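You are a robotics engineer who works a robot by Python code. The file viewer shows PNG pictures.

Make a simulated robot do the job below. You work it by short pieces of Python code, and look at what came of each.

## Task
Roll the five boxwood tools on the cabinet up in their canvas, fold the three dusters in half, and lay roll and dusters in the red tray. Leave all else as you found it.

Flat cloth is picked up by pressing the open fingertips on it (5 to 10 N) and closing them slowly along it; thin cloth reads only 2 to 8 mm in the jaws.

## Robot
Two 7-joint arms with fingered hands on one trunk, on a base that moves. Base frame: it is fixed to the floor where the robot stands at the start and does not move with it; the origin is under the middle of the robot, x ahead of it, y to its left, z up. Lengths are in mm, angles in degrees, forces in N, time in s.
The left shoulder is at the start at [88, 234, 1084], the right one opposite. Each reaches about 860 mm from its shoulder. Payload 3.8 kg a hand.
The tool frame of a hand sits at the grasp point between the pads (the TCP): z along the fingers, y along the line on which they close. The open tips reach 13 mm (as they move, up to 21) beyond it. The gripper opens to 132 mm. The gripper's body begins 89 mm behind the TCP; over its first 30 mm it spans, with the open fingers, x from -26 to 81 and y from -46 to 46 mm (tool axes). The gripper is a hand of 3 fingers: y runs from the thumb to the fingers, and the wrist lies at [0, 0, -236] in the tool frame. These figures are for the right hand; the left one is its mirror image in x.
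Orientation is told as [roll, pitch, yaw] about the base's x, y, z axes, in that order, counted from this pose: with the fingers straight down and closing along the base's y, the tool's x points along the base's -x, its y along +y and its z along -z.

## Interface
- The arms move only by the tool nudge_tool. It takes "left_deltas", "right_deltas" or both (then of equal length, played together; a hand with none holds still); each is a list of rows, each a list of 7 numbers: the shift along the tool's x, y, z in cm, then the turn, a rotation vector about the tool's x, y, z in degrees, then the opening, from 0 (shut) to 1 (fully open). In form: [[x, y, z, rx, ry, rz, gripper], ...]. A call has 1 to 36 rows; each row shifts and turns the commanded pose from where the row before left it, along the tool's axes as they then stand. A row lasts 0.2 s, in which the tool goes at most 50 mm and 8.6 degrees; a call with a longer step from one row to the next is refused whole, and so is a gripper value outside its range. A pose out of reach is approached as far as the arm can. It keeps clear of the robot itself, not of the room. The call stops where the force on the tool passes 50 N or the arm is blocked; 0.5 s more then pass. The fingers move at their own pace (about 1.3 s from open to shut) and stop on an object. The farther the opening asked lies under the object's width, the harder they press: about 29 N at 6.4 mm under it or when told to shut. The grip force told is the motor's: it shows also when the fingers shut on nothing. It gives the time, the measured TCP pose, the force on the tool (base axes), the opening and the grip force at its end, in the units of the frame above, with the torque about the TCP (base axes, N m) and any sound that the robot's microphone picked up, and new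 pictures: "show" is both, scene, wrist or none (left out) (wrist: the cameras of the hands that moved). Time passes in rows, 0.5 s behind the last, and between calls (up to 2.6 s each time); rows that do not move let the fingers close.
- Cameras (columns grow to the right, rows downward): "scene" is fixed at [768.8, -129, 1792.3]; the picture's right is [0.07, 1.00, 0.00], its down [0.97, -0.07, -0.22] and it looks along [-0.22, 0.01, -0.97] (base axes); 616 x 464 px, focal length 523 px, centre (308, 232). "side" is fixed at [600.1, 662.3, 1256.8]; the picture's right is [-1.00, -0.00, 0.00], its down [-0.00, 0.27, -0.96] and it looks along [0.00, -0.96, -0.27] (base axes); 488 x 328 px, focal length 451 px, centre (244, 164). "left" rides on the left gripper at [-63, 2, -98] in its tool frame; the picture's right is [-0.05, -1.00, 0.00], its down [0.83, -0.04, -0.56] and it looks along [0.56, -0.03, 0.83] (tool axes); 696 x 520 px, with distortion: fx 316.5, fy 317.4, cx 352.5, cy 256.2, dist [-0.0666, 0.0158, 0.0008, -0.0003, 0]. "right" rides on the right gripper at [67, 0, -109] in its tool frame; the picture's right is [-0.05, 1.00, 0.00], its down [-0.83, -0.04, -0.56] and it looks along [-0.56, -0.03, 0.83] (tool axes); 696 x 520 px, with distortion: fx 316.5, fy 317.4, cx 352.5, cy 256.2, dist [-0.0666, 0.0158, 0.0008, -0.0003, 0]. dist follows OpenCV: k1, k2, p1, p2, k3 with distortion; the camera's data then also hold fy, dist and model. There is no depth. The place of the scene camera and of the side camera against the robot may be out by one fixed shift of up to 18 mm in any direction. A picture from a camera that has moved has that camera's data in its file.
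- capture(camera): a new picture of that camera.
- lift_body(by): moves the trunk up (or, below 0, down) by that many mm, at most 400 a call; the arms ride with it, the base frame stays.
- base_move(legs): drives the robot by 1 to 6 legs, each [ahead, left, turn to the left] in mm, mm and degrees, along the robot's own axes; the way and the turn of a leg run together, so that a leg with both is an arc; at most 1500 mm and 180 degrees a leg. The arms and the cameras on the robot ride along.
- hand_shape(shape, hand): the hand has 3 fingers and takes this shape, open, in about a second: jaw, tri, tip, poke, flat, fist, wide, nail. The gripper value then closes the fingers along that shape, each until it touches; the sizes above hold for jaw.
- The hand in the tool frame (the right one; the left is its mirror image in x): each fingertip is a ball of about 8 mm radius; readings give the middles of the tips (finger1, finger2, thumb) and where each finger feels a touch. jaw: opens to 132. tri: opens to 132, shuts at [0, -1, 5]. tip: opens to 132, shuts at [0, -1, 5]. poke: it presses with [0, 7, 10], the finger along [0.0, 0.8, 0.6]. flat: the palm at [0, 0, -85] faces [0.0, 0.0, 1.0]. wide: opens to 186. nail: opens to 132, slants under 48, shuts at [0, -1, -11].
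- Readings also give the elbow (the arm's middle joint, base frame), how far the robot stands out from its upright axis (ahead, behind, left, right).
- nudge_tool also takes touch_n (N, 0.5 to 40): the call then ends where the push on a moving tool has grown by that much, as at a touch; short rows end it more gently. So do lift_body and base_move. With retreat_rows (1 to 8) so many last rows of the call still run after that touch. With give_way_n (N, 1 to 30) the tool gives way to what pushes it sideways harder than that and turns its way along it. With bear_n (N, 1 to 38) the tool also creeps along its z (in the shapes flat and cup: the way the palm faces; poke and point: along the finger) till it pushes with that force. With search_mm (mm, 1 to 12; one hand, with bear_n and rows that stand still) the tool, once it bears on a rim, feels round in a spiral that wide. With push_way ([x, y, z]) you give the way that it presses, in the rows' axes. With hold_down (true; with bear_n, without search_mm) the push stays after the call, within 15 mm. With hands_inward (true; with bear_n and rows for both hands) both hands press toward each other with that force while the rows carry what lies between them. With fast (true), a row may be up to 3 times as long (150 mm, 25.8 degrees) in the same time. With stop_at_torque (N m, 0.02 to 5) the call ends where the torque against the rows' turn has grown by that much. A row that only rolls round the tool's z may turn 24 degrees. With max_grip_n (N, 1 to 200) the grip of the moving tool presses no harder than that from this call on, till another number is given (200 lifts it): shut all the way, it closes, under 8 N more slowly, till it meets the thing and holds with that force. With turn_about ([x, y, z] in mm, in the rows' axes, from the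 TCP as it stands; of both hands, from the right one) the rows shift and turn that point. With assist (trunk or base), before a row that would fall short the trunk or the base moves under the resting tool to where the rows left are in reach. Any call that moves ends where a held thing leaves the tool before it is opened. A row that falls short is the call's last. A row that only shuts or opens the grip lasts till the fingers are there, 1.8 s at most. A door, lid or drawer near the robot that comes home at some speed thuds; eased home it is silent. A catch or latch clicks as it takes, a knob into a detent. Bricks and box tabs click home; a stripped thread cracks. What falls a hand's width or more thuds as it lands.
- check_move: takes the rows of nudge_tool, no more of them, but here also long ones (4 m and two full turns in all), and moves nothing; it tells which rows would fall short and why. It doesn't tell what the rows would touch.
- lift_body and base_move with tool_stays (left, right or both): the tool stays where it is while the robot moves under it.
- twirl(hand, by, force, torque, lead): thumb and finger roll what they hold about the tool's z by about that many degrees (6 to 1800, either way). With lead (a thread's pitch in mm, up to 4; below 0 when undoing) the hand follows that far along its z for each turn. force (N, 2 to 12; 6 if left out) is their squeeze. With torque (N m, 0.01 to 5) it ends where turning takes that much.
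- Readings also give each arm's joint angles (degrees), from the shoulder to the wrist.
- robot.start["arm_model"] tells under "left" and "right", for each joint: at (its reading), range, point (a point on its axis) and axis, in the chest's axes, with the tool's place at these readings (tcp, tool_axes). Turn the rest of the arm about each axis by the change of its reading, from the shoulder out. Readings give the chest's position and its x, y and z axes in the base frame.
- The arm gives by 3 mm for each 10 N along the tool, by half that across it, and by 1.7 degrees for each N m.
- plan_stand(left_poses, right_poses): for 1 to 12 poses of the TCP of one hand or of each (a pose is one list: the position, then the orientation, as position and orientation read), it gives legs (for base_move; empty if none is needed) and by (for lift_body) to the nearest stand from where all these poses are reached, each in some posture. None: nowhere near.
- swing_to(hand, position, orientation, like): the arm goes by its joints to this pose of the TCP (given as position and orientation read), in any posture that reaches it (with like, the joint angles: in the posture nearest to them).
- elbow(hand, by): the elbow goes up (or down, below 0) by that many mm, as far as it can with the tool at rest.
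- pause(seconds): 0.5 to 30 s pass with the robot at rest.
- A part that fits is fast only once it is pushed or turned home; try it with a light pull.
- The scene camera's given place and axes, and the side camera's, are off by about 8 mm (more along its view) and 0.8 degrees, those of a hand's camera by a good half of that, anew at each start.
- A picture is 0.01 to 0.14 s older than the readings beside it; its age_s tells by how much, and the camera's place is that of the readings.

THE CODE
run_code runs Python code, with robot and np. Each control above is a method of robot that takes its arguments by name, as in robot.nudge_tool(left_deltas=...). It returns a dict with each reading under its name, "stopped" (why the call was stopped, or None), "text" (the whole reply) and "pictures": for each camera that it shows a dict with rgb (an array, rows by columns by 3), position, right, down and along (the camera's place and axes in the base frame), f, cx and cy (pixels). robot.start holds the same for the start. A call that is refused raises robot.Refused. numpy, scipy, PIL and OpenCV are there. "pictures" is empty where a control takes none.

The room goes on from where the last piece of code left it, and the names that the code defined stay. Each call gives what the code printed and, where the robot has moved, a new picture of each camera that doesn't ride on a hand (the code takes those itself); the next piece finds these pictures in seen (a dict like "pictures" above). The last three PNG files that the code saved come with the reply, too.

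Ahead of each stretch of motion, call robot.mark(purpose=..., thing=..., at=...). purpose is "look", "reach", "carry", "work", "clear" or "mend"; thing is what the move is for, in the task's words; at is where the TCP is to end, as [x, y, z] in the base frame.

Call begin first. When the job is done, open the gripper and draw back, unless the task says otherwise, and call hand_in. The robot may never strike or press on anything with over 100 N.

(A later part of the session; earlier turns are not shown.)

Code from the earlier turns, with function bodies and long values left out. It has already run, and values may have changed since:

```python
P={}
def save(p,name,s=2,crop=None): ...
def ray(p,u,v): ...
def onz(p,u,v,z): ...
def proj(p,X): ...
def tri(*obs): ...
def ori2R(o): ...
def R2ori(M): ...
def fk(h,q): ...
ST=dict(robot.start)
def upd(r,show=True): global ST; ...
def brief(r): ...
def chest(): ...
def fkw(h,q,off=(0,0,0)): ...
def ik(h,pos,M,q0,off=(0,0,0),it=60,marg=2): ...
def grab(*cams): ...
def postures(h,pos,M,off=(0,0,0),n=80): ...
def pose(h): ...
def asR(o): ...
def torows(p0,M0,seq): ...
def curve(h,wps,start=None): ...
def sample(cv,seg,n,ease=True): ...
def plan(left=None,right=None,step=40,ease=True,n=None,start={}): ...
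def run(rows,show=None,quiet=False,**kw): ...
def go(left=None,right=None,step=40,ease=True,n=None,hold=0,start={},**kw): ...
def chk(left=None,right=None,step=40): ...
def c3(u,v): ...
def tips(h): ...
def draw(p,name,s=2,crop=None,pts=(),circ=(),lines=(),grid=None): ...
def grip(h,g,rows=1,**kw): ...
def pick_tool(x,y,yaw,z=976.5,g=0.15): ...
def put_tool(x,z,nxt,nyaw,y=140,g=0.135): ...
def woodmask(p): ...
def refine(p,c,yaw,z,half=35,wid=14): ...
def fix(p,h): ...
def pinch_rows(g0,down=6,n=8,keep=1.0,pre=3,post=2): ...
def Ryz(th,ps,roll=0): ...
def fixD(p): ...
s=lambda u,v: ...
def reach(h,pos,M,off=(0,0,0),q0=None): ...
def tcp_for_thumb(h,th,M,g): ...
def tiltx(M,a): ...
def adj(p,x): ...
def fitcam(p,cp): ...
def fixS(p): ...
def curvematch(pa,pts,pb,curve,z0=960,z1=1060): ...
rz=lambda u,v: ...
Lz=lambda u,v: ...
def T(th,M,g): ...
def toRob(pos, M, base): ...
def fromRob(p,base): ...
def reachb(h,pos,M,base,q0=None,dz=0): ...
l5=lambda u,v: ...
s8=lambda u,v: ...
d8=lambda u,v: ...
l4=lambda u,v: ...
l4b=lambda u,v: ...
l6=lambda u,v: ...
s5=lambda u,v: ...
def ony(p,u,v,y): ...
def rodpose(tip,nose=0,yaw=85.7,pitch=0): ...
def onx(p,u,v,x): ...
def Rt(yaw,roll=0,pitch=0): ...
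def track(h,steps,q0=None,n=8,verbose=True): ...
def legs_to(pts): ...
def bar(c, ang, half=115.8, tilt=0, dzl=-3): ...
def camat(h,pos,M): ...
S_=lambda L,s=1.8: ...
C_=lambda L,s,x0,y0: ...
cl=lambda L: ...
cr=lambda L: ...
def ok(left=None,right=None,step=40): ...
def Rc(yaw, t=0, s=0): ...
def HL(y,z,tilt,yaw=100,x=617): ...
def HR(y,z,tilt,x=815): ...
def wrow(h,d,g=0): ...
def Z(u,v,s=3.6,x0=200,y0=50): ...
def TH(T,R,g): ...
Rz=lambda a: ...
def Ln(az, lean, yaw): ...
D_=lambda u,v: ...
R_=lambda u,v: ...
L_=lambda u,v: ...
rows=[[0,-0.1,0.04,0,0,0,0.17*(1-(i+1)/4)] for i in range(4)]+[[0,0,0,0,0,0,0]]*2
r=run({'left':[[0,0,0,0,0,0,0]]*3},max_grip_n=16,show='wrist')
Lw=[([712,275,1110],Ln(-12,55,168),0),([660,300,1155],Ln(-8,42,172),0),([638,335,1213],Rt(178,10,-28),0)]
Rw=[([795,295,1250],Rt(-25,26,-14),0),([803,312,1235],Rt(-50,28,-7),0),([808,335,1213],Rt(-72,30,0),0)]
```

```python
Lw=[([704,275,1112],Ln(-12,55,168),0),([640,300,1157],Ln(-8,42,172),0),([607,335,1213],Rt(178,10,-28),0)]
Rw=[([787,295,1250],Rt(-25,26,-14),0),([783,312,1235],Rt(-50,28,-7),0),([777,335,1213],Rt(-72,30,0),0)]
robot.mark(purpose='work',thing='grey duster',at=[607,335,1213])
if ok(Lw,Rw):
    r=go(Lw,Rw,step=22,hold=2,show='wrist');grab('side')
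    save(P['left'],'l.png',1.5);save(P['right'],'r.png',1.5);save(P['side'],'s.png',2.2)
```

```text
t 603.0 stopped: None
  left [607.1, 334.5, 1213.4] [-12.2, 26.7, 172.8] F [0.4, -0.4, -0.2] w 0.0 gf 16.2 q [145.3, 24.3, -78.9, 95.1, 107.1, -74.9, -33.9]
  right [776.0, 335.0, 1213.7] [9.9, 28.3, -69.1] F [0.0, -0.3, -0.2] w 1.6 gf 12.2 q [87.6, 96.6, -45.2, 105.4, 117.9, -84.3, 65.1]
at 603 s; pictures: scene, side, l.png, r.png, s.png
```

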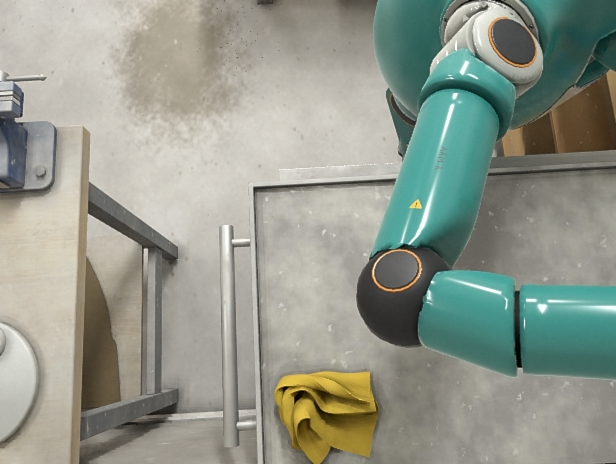

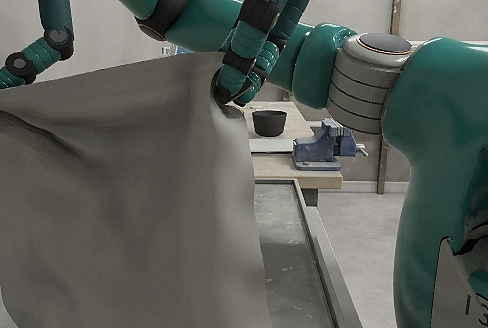

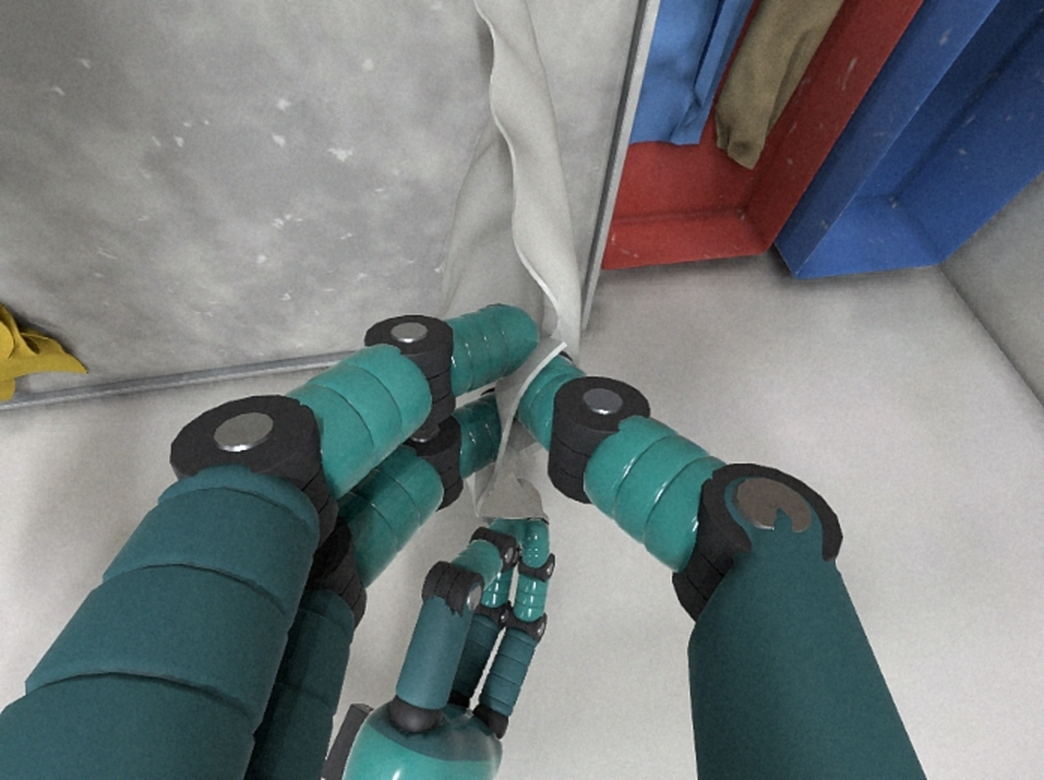

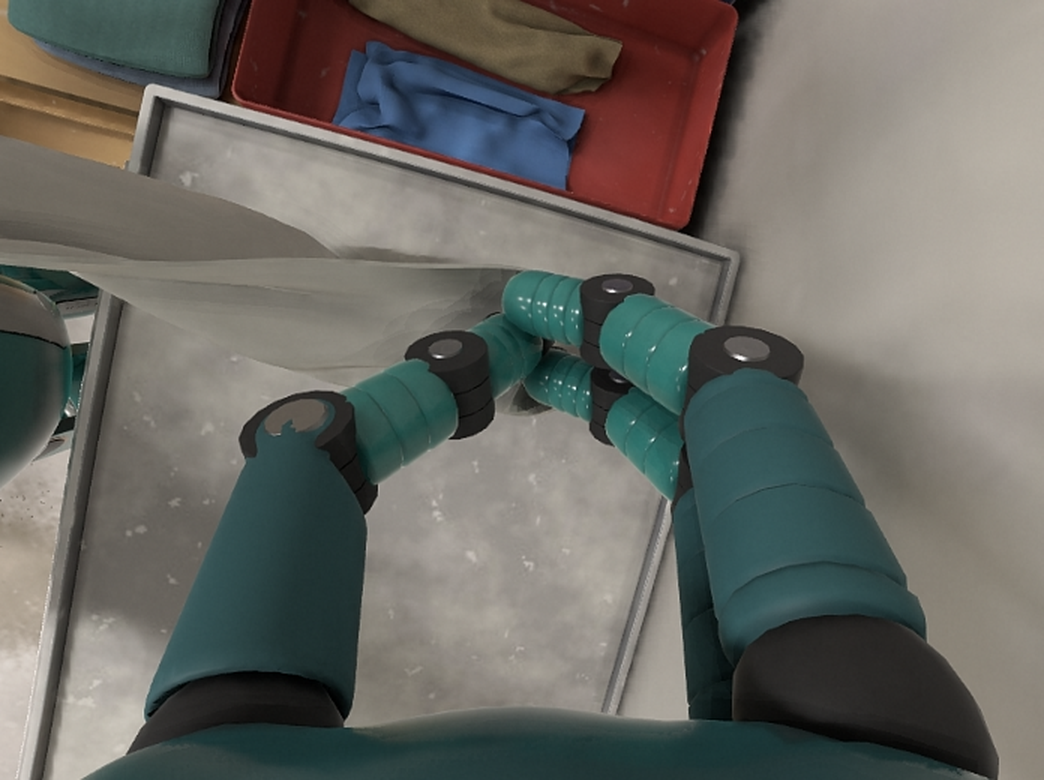

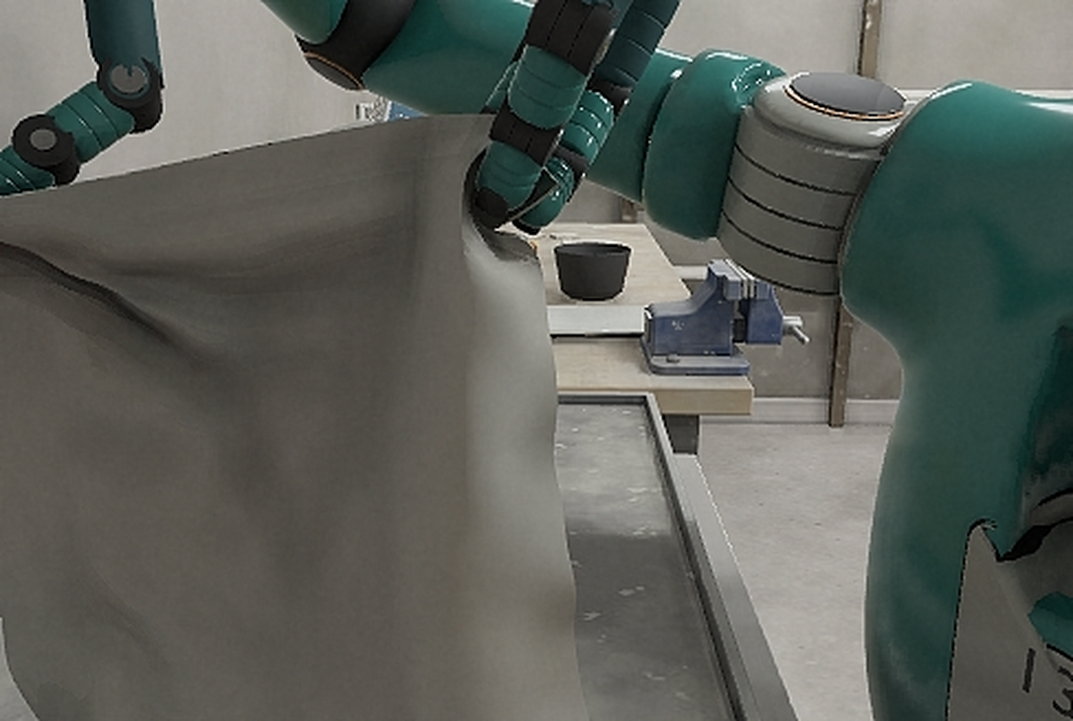

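```python
def GL(y,z,tilt,p=-8,x=603): return ([x,y,z],Rt(180,tilt,p),0)
def GRt(y,z,tilt,x=783,yaw=-76): return ([x,y,z],Rt(yaw,tilt),0)
Lw=[GL(430,1215,10,-20,605),GL(520,1205,14,-12),GL(600,1165,18),GL(660,1125,22)]
Rw=[GRt(430,1215,30,780),GRt(520,1205,30),GRt(600,1165,30),GRt(660,1125,30)]
robot.mark(purpose='carry',thing='grey duster',at=[693,660,1125])
if ok(Lw,Rw):
    r=go(Lw,Rw,step=22,hold=3,show='wrist')
    save(P['left'],'l.png',1.5);save(P['right'],'r.png',1.5)
```

```text
t 607.7 stopped: None
  left [603.2, 660.4, 1125.3] [-22.0, 7.6, 177.0] F [0.2, -0.1, -1.1] w 0.0 gf 15.9 q [125.8, 39.0, -94.6, 83.0, 98.6, -83.3, -68.9]
  right [784.9, 660.3, 1124.5] [7.8, 29.1, -74.4] F [-0.5, -0.2, -0.1] w 0.0 gf 11.3 q [100.4, 39.8, -59.8, 54.9, 91.9, -76.8, 68.3]
at 608 s; pictures: scene, side, l.png, r.png
```

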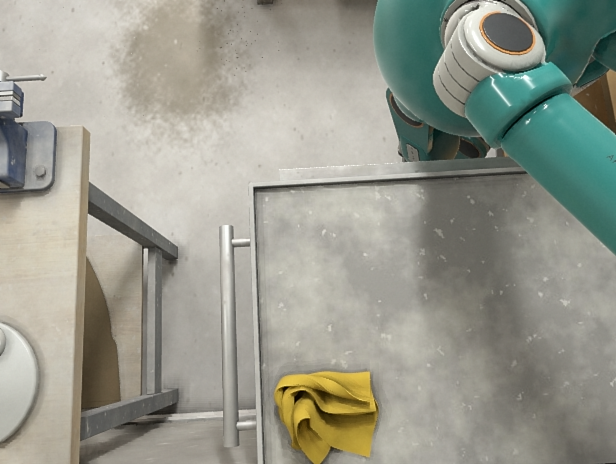

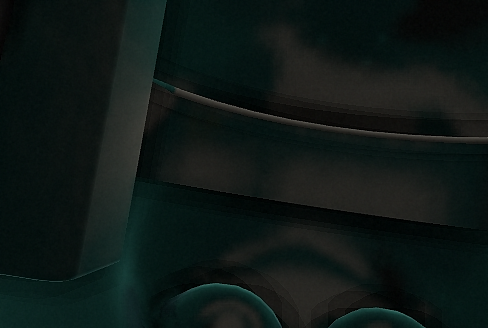

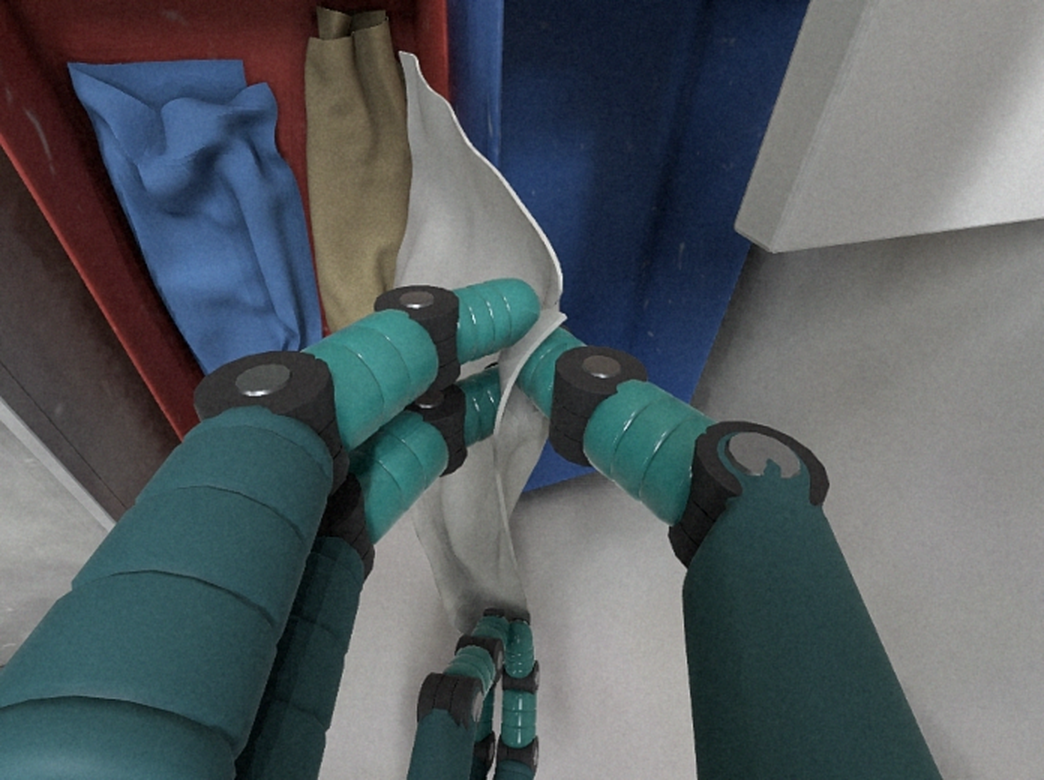

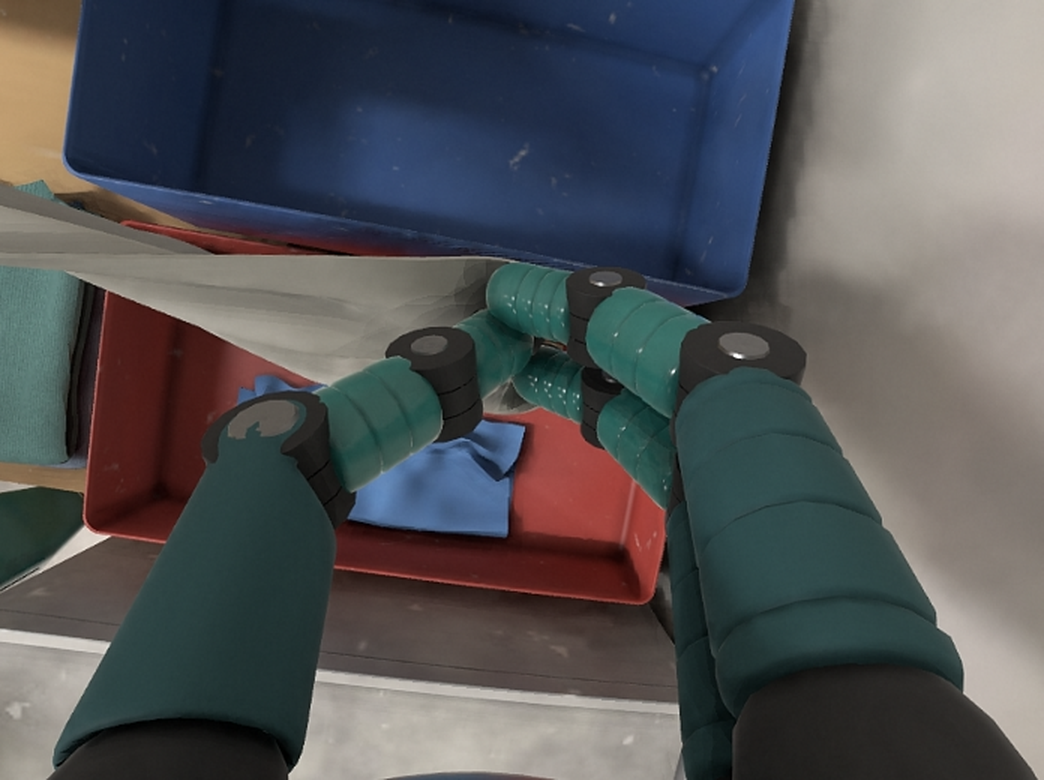

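```python
print(ST['right_fingertips'],ST['left_fingertips'])
pr=fix(P['right'],'right');pl=fix(P['left'],'left')
for z in (890,900,910,920,930): print(z,onz(pl,*Z(403,52,1.5,0,0),z).round(),proj(pr,onz(pl,*Z(403,52,1.5,0,0),z))[0].round()*1.5)
save(P['right'],'r.png',6,(280,150,450,300));save(P['left'],'l.png',5,(250,330,420,480));save(P['right'],'r2.png',4,(0,100,260,280))
```

```text
[[12.5, 3.2, 3.3], [-11.9, 6.6, 5.2], [0.1, -3.5, 1.7]] [[-11.6, 1.7, 5.1], [12.2, 2.3, 5.3], [0.2, -7.2, 5.0]]
890 [567. 680. 890.] [190.5 273. ]
900 [566. 678. 900.] [180.  271.5]
910 [565. 677. 910.] [168.  271.5]
920 [564. 675. 920.] [156.  271.5]
930 [563. 674. 930.] [144.  271.5]
at 608 s; pictures: r.png, l.png, r2.png
```

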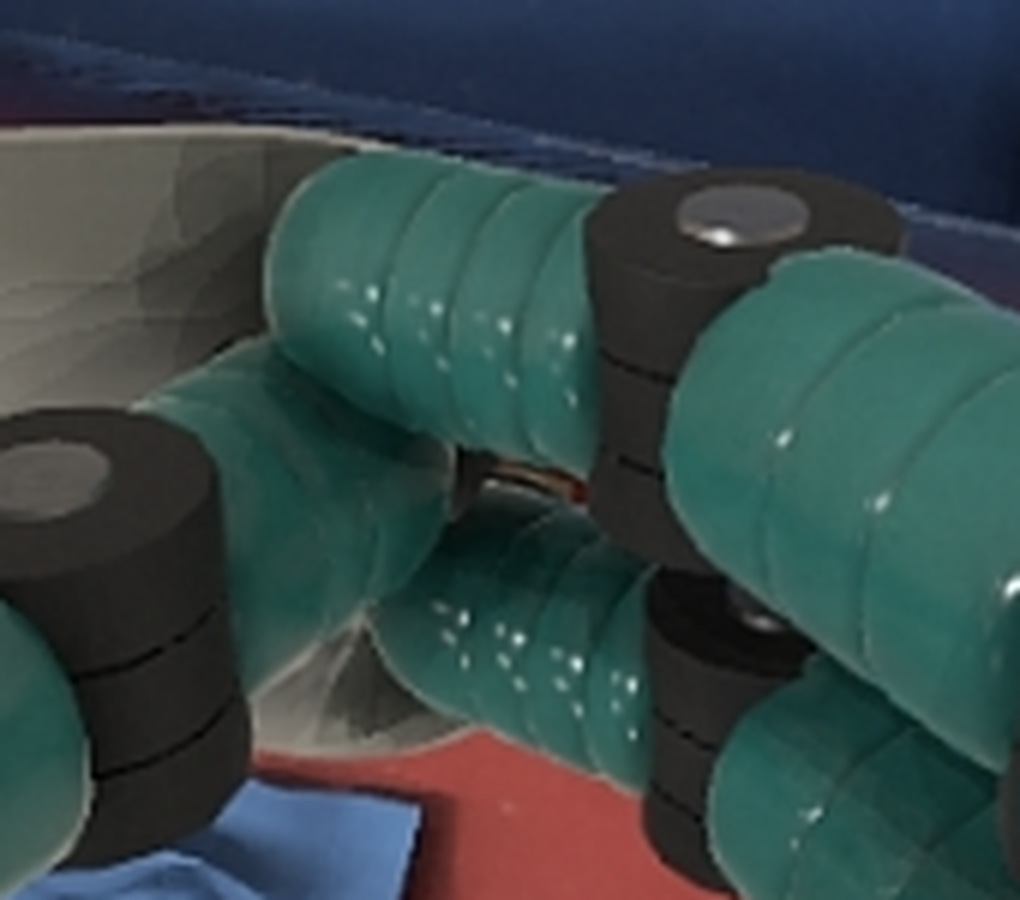

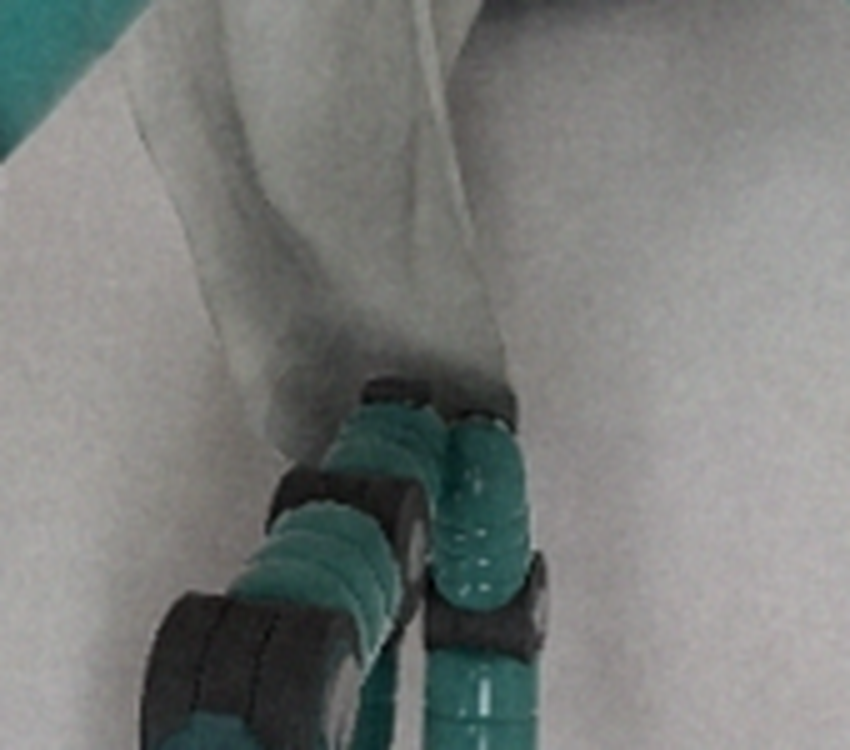

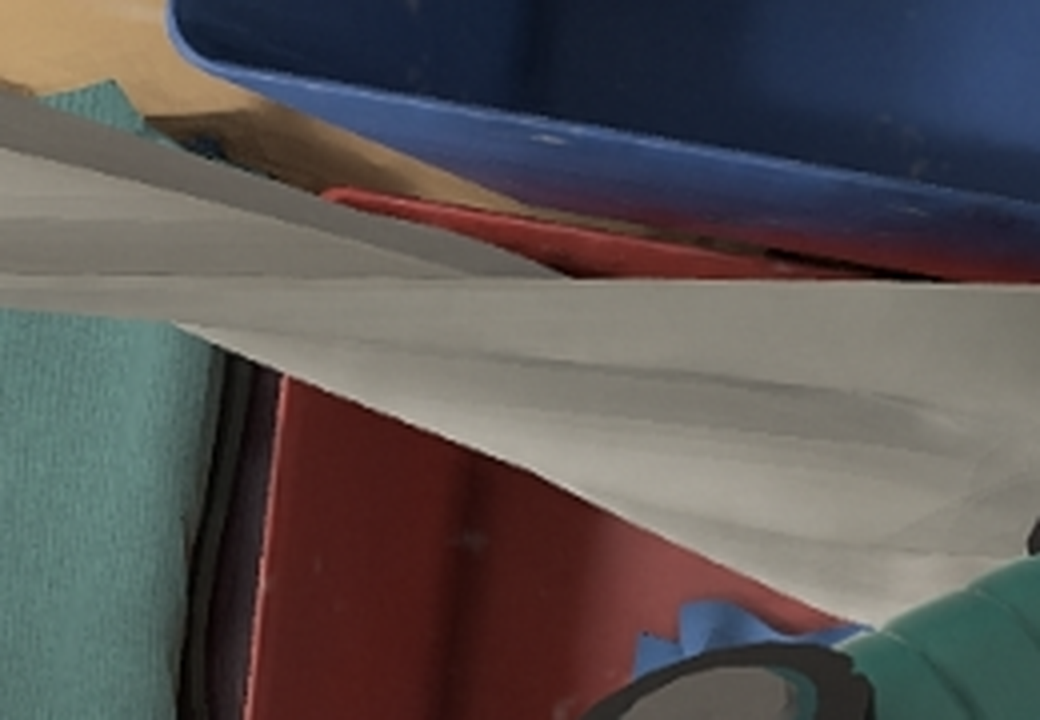

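```python
def GP(y,H,tl,tr,dx=0,p=-8): return GL(y-8,H+218,tl,p,616+dx),GRt(y+12,H+232,tr,791+dx)
W=[GP(655,872,22,31),GP(628,846,21,31),GP(584,826,19,30),GP(548,791,15,27)]
Lw=[w[0] for w in W];Rw=[w[1] for w in W]
robot.mark(purpose='work',thing='grey duster',at=[703,548,1015])
if ok(Lw,Rw):
    r=go(Lw,Rw,step=11,hold=2,show='wrist')
    save(P['left'],'l.png',1.5);save(P['right'],'r.png',1.5)
```

```text
t 612.0 stopped: None
  left [615.9, 539.9, 1008.7] [-15.5, 7.5, 178.0] F [-0.2, -0.1, -1.2] w 0.0 gf 16.3 q [120.4, 27.1, -95.6, 90.5, 96.5, -75.0, -49.4]
  right [791.3, 559.7, 1023.7] [7.1, 26.1, -74.4] F [-0.1, -0.2, -0.1] w 0.0 gf 12.1 q [85.4, 57.2, -61.0, 84.0, 89.9, -70.2, 75.8]
at 612 s; pictures: scene, side, l.png, r.png
```

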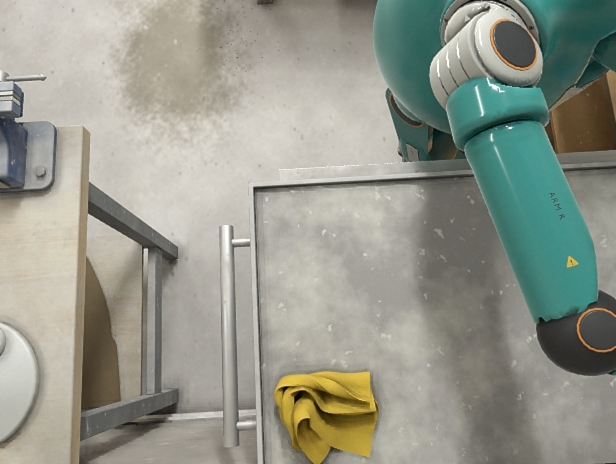

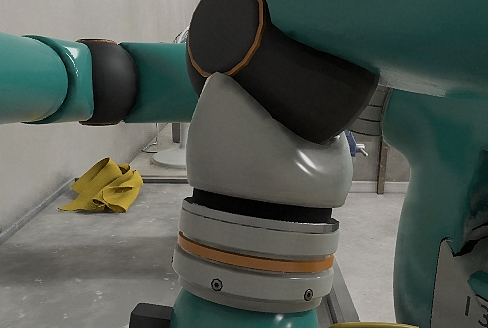

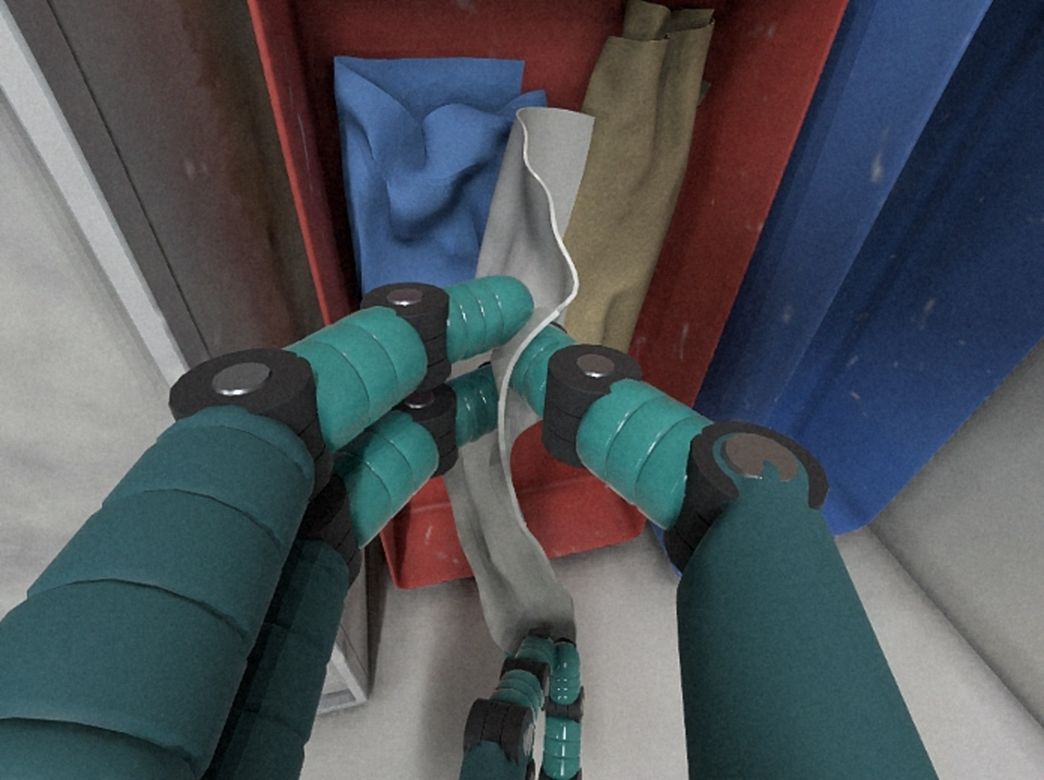

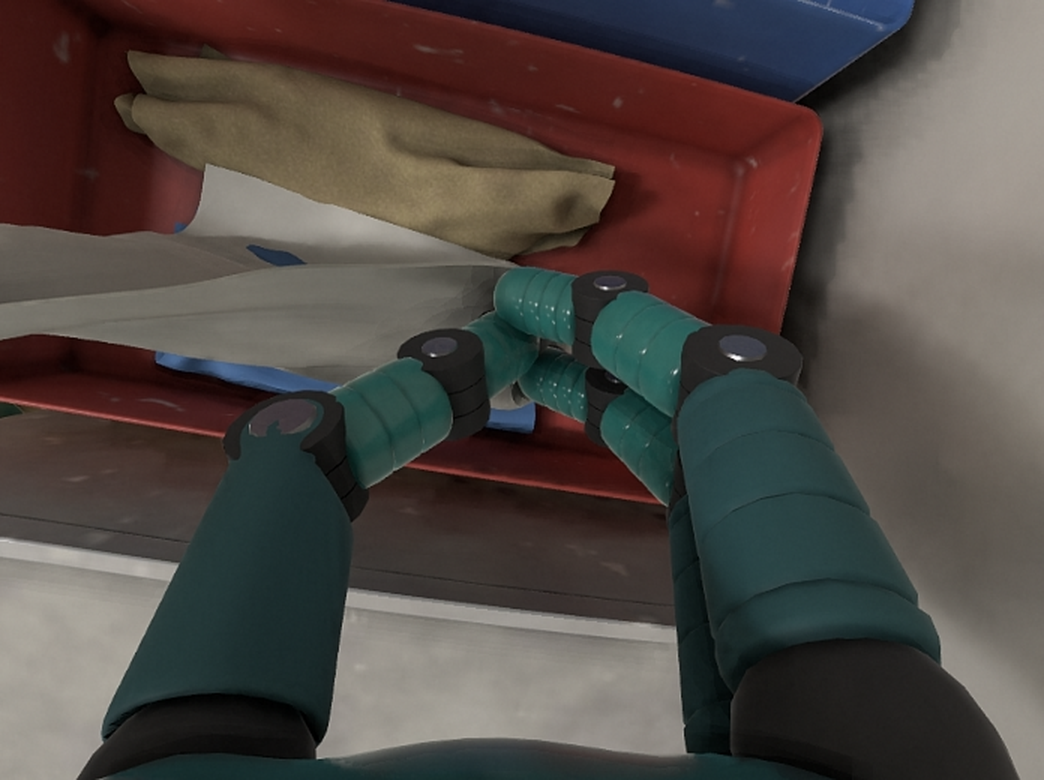

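```python
pr=fix(P['right'],'right');pl=fix(P['left'],'left')
Q=lambda u,v:Z(u,v,1.5,0,0)
print('C',tri((pl,*Q(594,117)),(pr,*Q(206,163))))
for uv in [(250,175),(320,200),(400,227),(490,258)]: print(onz(pr,*Q(*uv),845).round())
print('touch',onz(pl,*Q(520,110),845).round())
print('blue',onz(pl,*Q(524,60),829).round(),onz(pl,*Q(335,57),829).round(),onz(pl,*Q(545,91),835).round())
print('roll end',tri((pl,*Q(714,10)),(pr,*Q(127,52))),onz(pr,*Q(615,180),850).round())
save(P['left'],'l.png',4,(200,0,500,260));save(P['right'],'r.png',3,(60,10,440,260))
```

```text
C (array([600.2, 630.2, 833. ]), [2.2, 2.2])
[632. 627. 845.]
[674. 620. 845.]
[723. 613. 845.]
[778. 604. 845.]
touch [595. 584. 845.]
blue [576. 590. 829.] [576. 503. 829.] [588. 599. 835.]
roll end (array([550.2, 684.8, 836.5]), [1.8, 1.8]) [845. 663. 850.]
at 612 s; pictures: l.png, r.png
```

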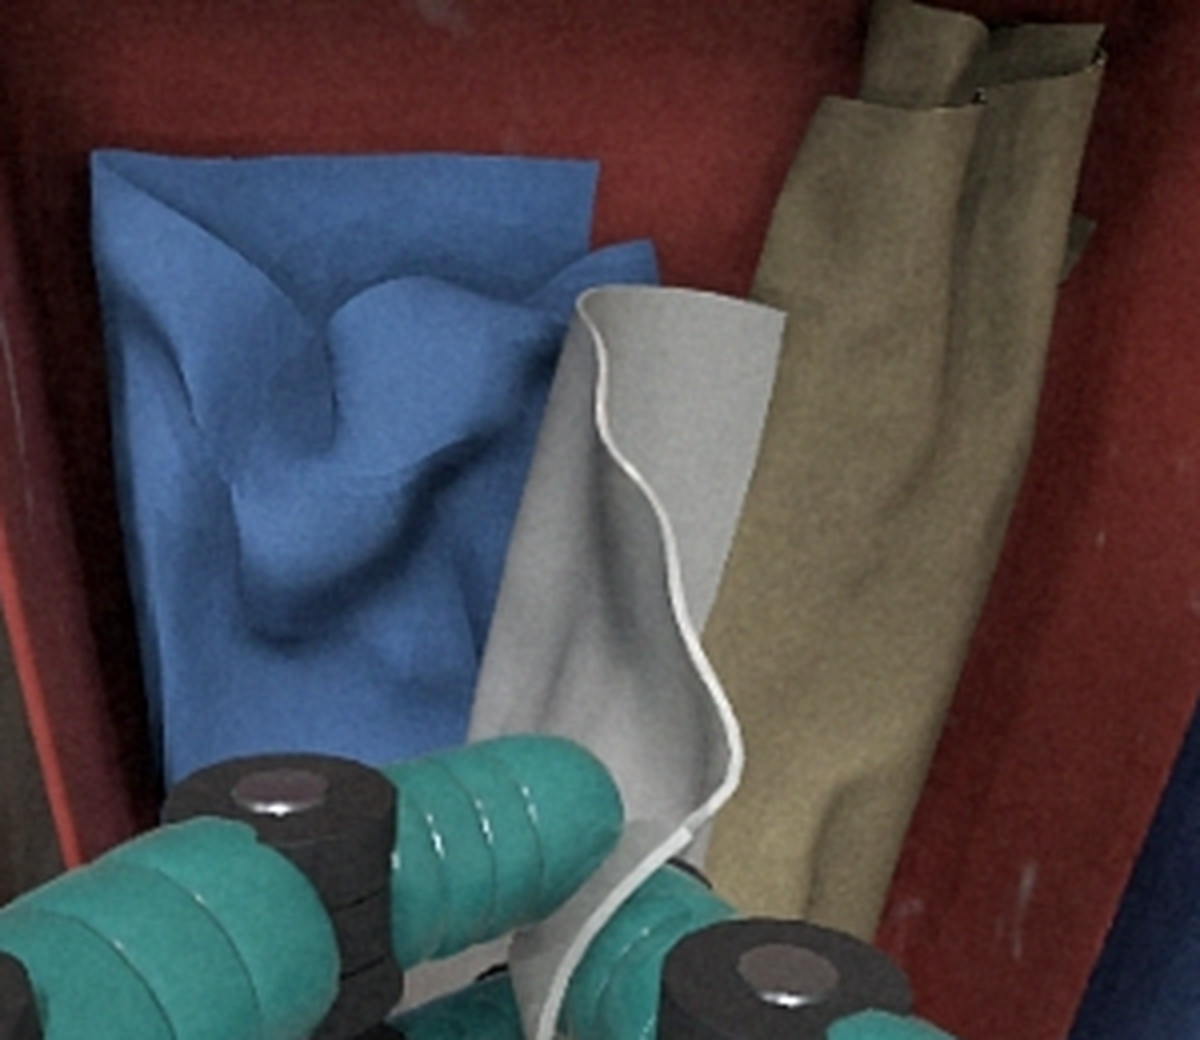

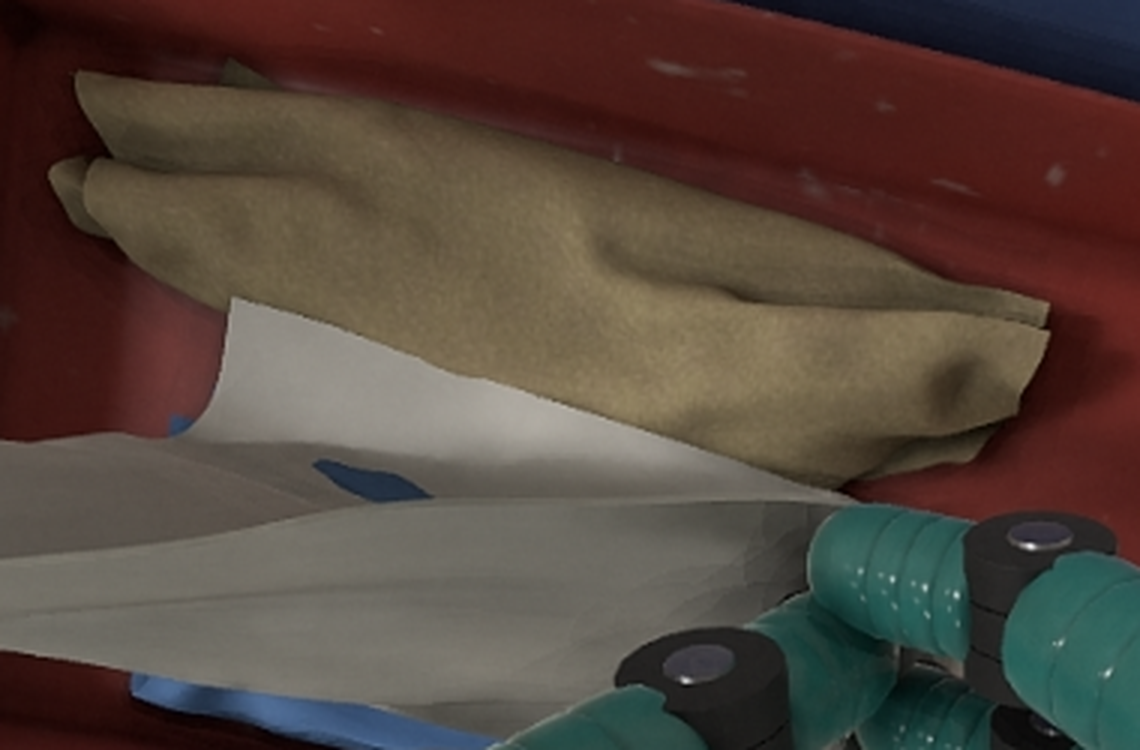

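```python
Lw=[GL(520,982,6,-8,615),GL(508,953,-8,-8,614),GL(520,944,-12,-8,614),GL(548,930,-16,-8,614),GL(575,908,-20,-8,614)]
Rw=[GRt(536,997,25,790),GRt(518,966,22,789),GRt(520,950,18,789),GRt(535,932,12,789),GRt(552,908,7,790)]
robot.mark(purpose='work',thing='grey duster',at=[702,563,908])
if ok(Lw,Rw):
    r=go(Lw,Rw,step=10,hold=2,show='wrist')
    save(P['left'],'l.png',1.5);save(P['right'],'r.png',1.5)
```

```text
t 617.5 stopped: None
  left [614.8, 574.2, 907.5] [20.4, 7.6, -177.4] F [0.5, -0.1, -1.0] w 0.0 gf 16.2 q [94.7, 34.8, -85.9, 75.2, 113.4, -65.2, -80.8]
  right [791.0, 552.4, 907.5] [2.1, 6.8, -75.6] F [0.0, -0.1, -0.2] w 0.0 gf 11.5 q [85.6, 42.8, -71.0, 65.9, 87.0, -79.1, 71.0]
at 618 s; pictures: scene, side, l.png, r.png
```

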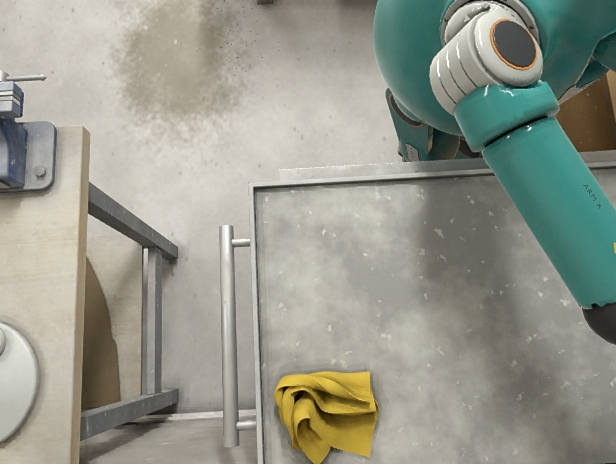

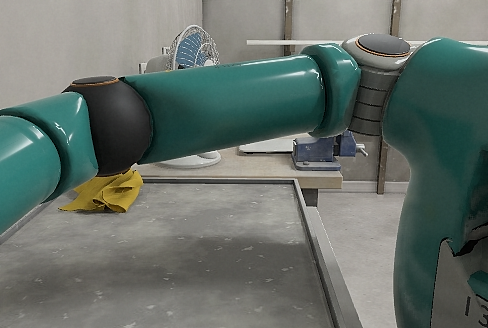

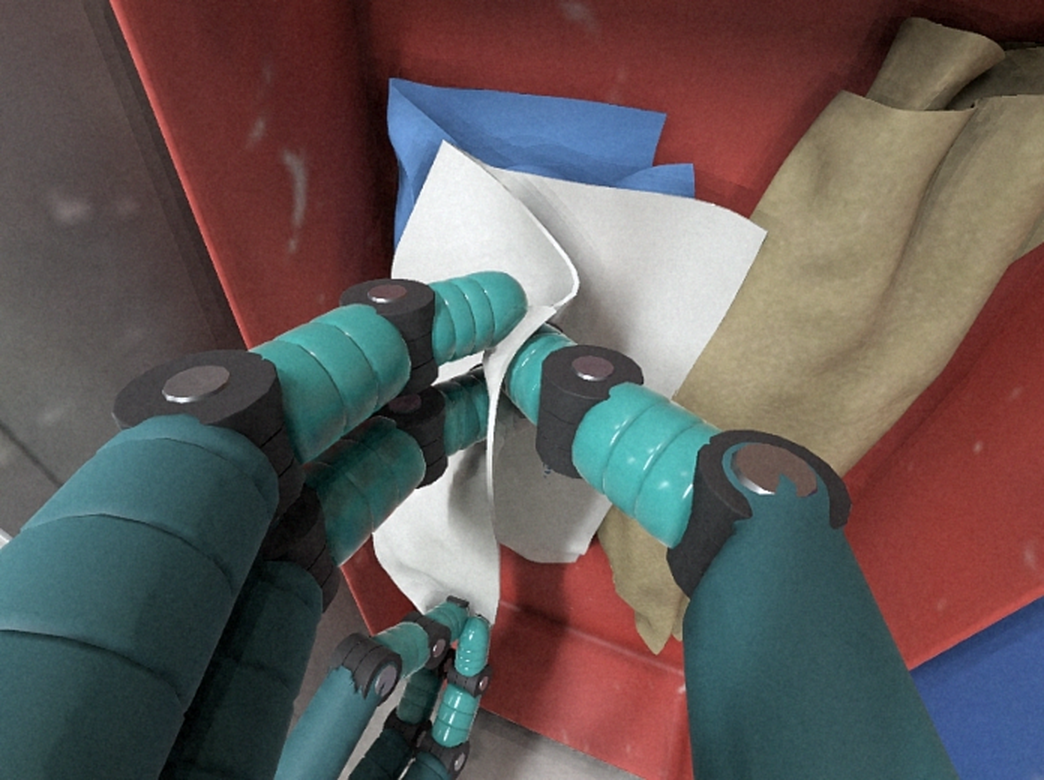

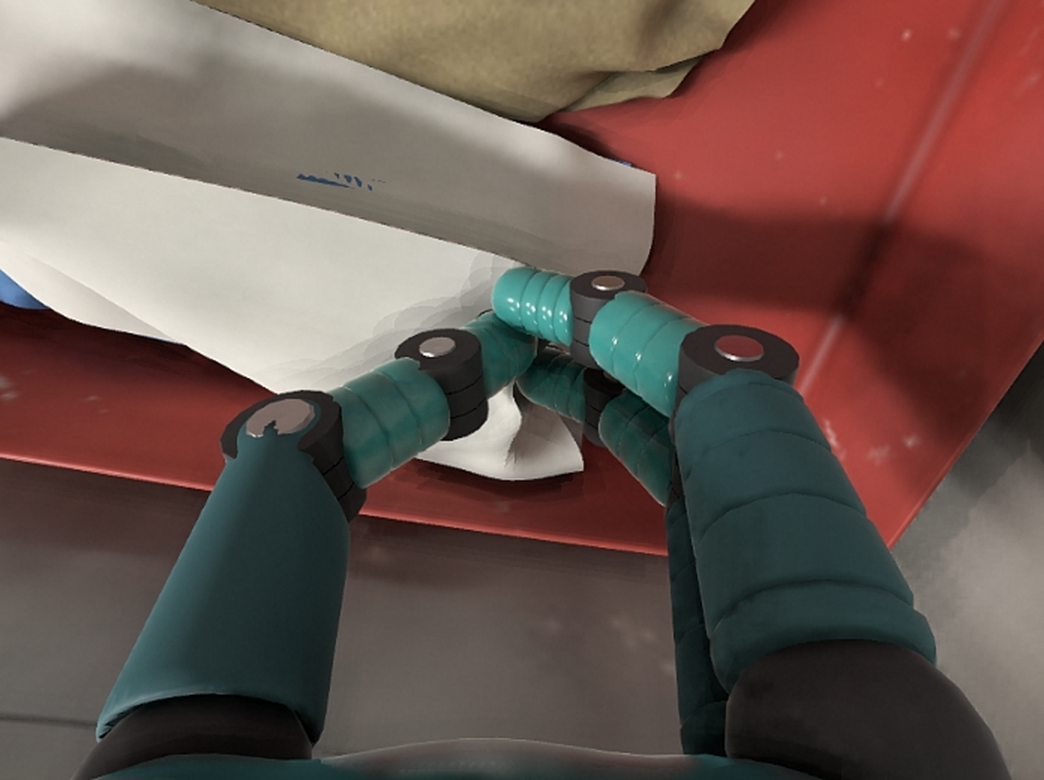

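```python
pr=fix(P['right'],'right');pl=fix(P['left'],'left')
print('C',onz(pl,*Q(767,233),835).round(),'crease L',onz(pl,*Q(445,141),845).round())
print('D',tri((pr,*Q(656,175)),(pl,*Q(585,556))),onz(pr,*Q(656,175),836).round(),'crease R',onz(pr,*Q(584,470),850).round(),onz(pr,*Q(584,470),870).round())
for uv in [(200,3),(350,58),(540,127)]: print(onz(pr,*Q(*uv),845).round())
print('top edge');curvematch(pr,[Q(0,137),Q(200,187),Q(400,235),Q(500,257)],pl,[Q(553,308),Q(500,355),Q(490,430),Q(492,500),Q(498,560),Q(497,620)],860,950)
save(P['left'],'l.png',5,(230,300,430,450));save(P['right'],'r.png',4,(230,90,480,340))
```

```text
C [601. 627. 835.] crease L [588. 531. 845.]
D (array([839.2, 598.5, 813.3]), [0.7, 0.7]) [833. 598. 836.] crease R [834. 479. 850.] [828. 493. 870.]
[684. 618. 845.]
[729. 612. 845.]
[789. 604. 845.]
top edge
[-0. 91.] [694. 583. 924.] 0.1
[133. 124.] [722. 578. 914.] 0.3
[266. 156.] [760. 573. 902.] 0.4
[333. 171.] [783. 571. 894.] 1.5
at 618 s; pictures: l.png, r.png
```

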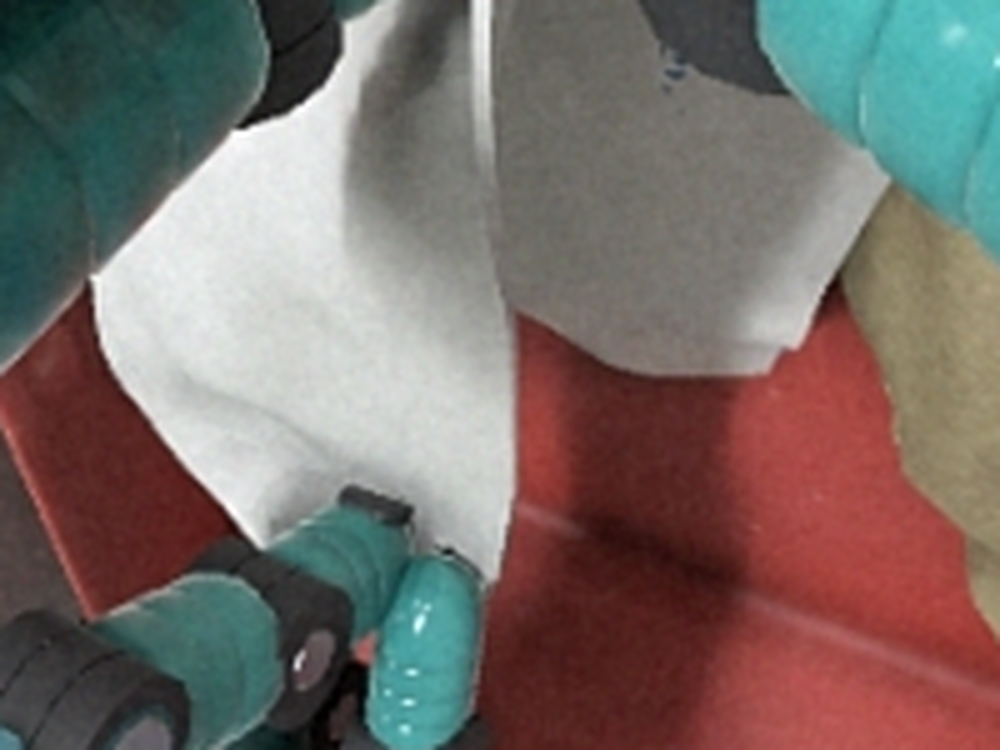

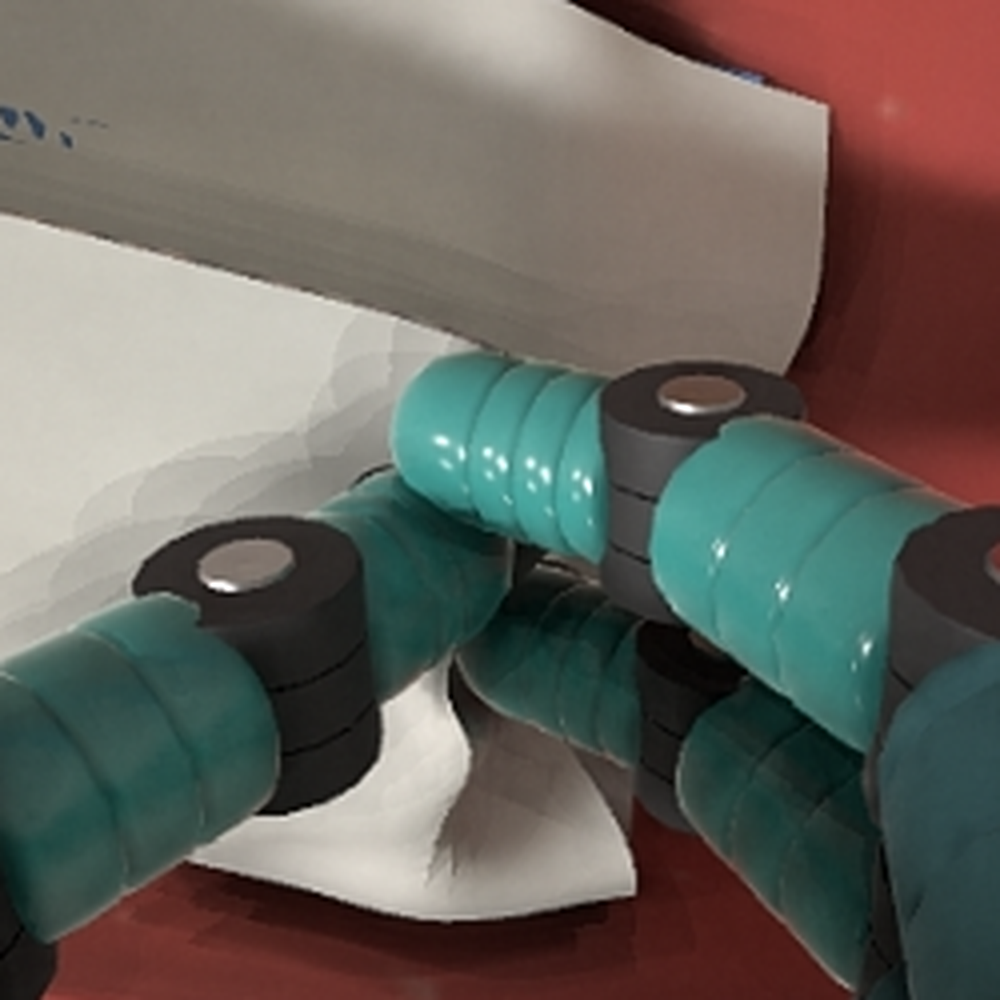

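```python
Lw=[GL(597,882,-22,-8,614),GL(609,854,-22,-8,615)]
Rw=[GRt(574,884,6,791),GRt(585,860,5,791)]
robot.mark(purpose='work',thing='grey duster',at=[703,597,857])
if ok(Lw,Rw):
    r=go(Lw,Rw,step=9,hold=1,show='wrist',touch_n=4)
    save(P['left'],'l.png',1.5);save(P['right'],'r.png',1.5)
```

```text
t 620.2 stopped: stopped in row 5 (left hand): the arm was blocked (forearm on something outside); the commanded pose is now the measured one
  left [620.0, 593.4, 899.1] [21.0, 8.2, -177.0] F [0.1, 0.0, 0.0] w 0.0 gf 16.5 q [95.9, 34.5, -89.9, 70.9, 118.5, -63.2, -86.3]
  right [790.4, 569.6, 890.5] [1.4, 6.2, -76.2] F [0.2, 0.2, -0.1] w 0.0 gf 12.4 q [85.8, 37.8, -71.2, 58.3, 86.6, -78.8, 68.7]
at 620 s; hardest press of base, trunk or arm so far: 47 N; pictures: scene, side, l.png, r.png
```

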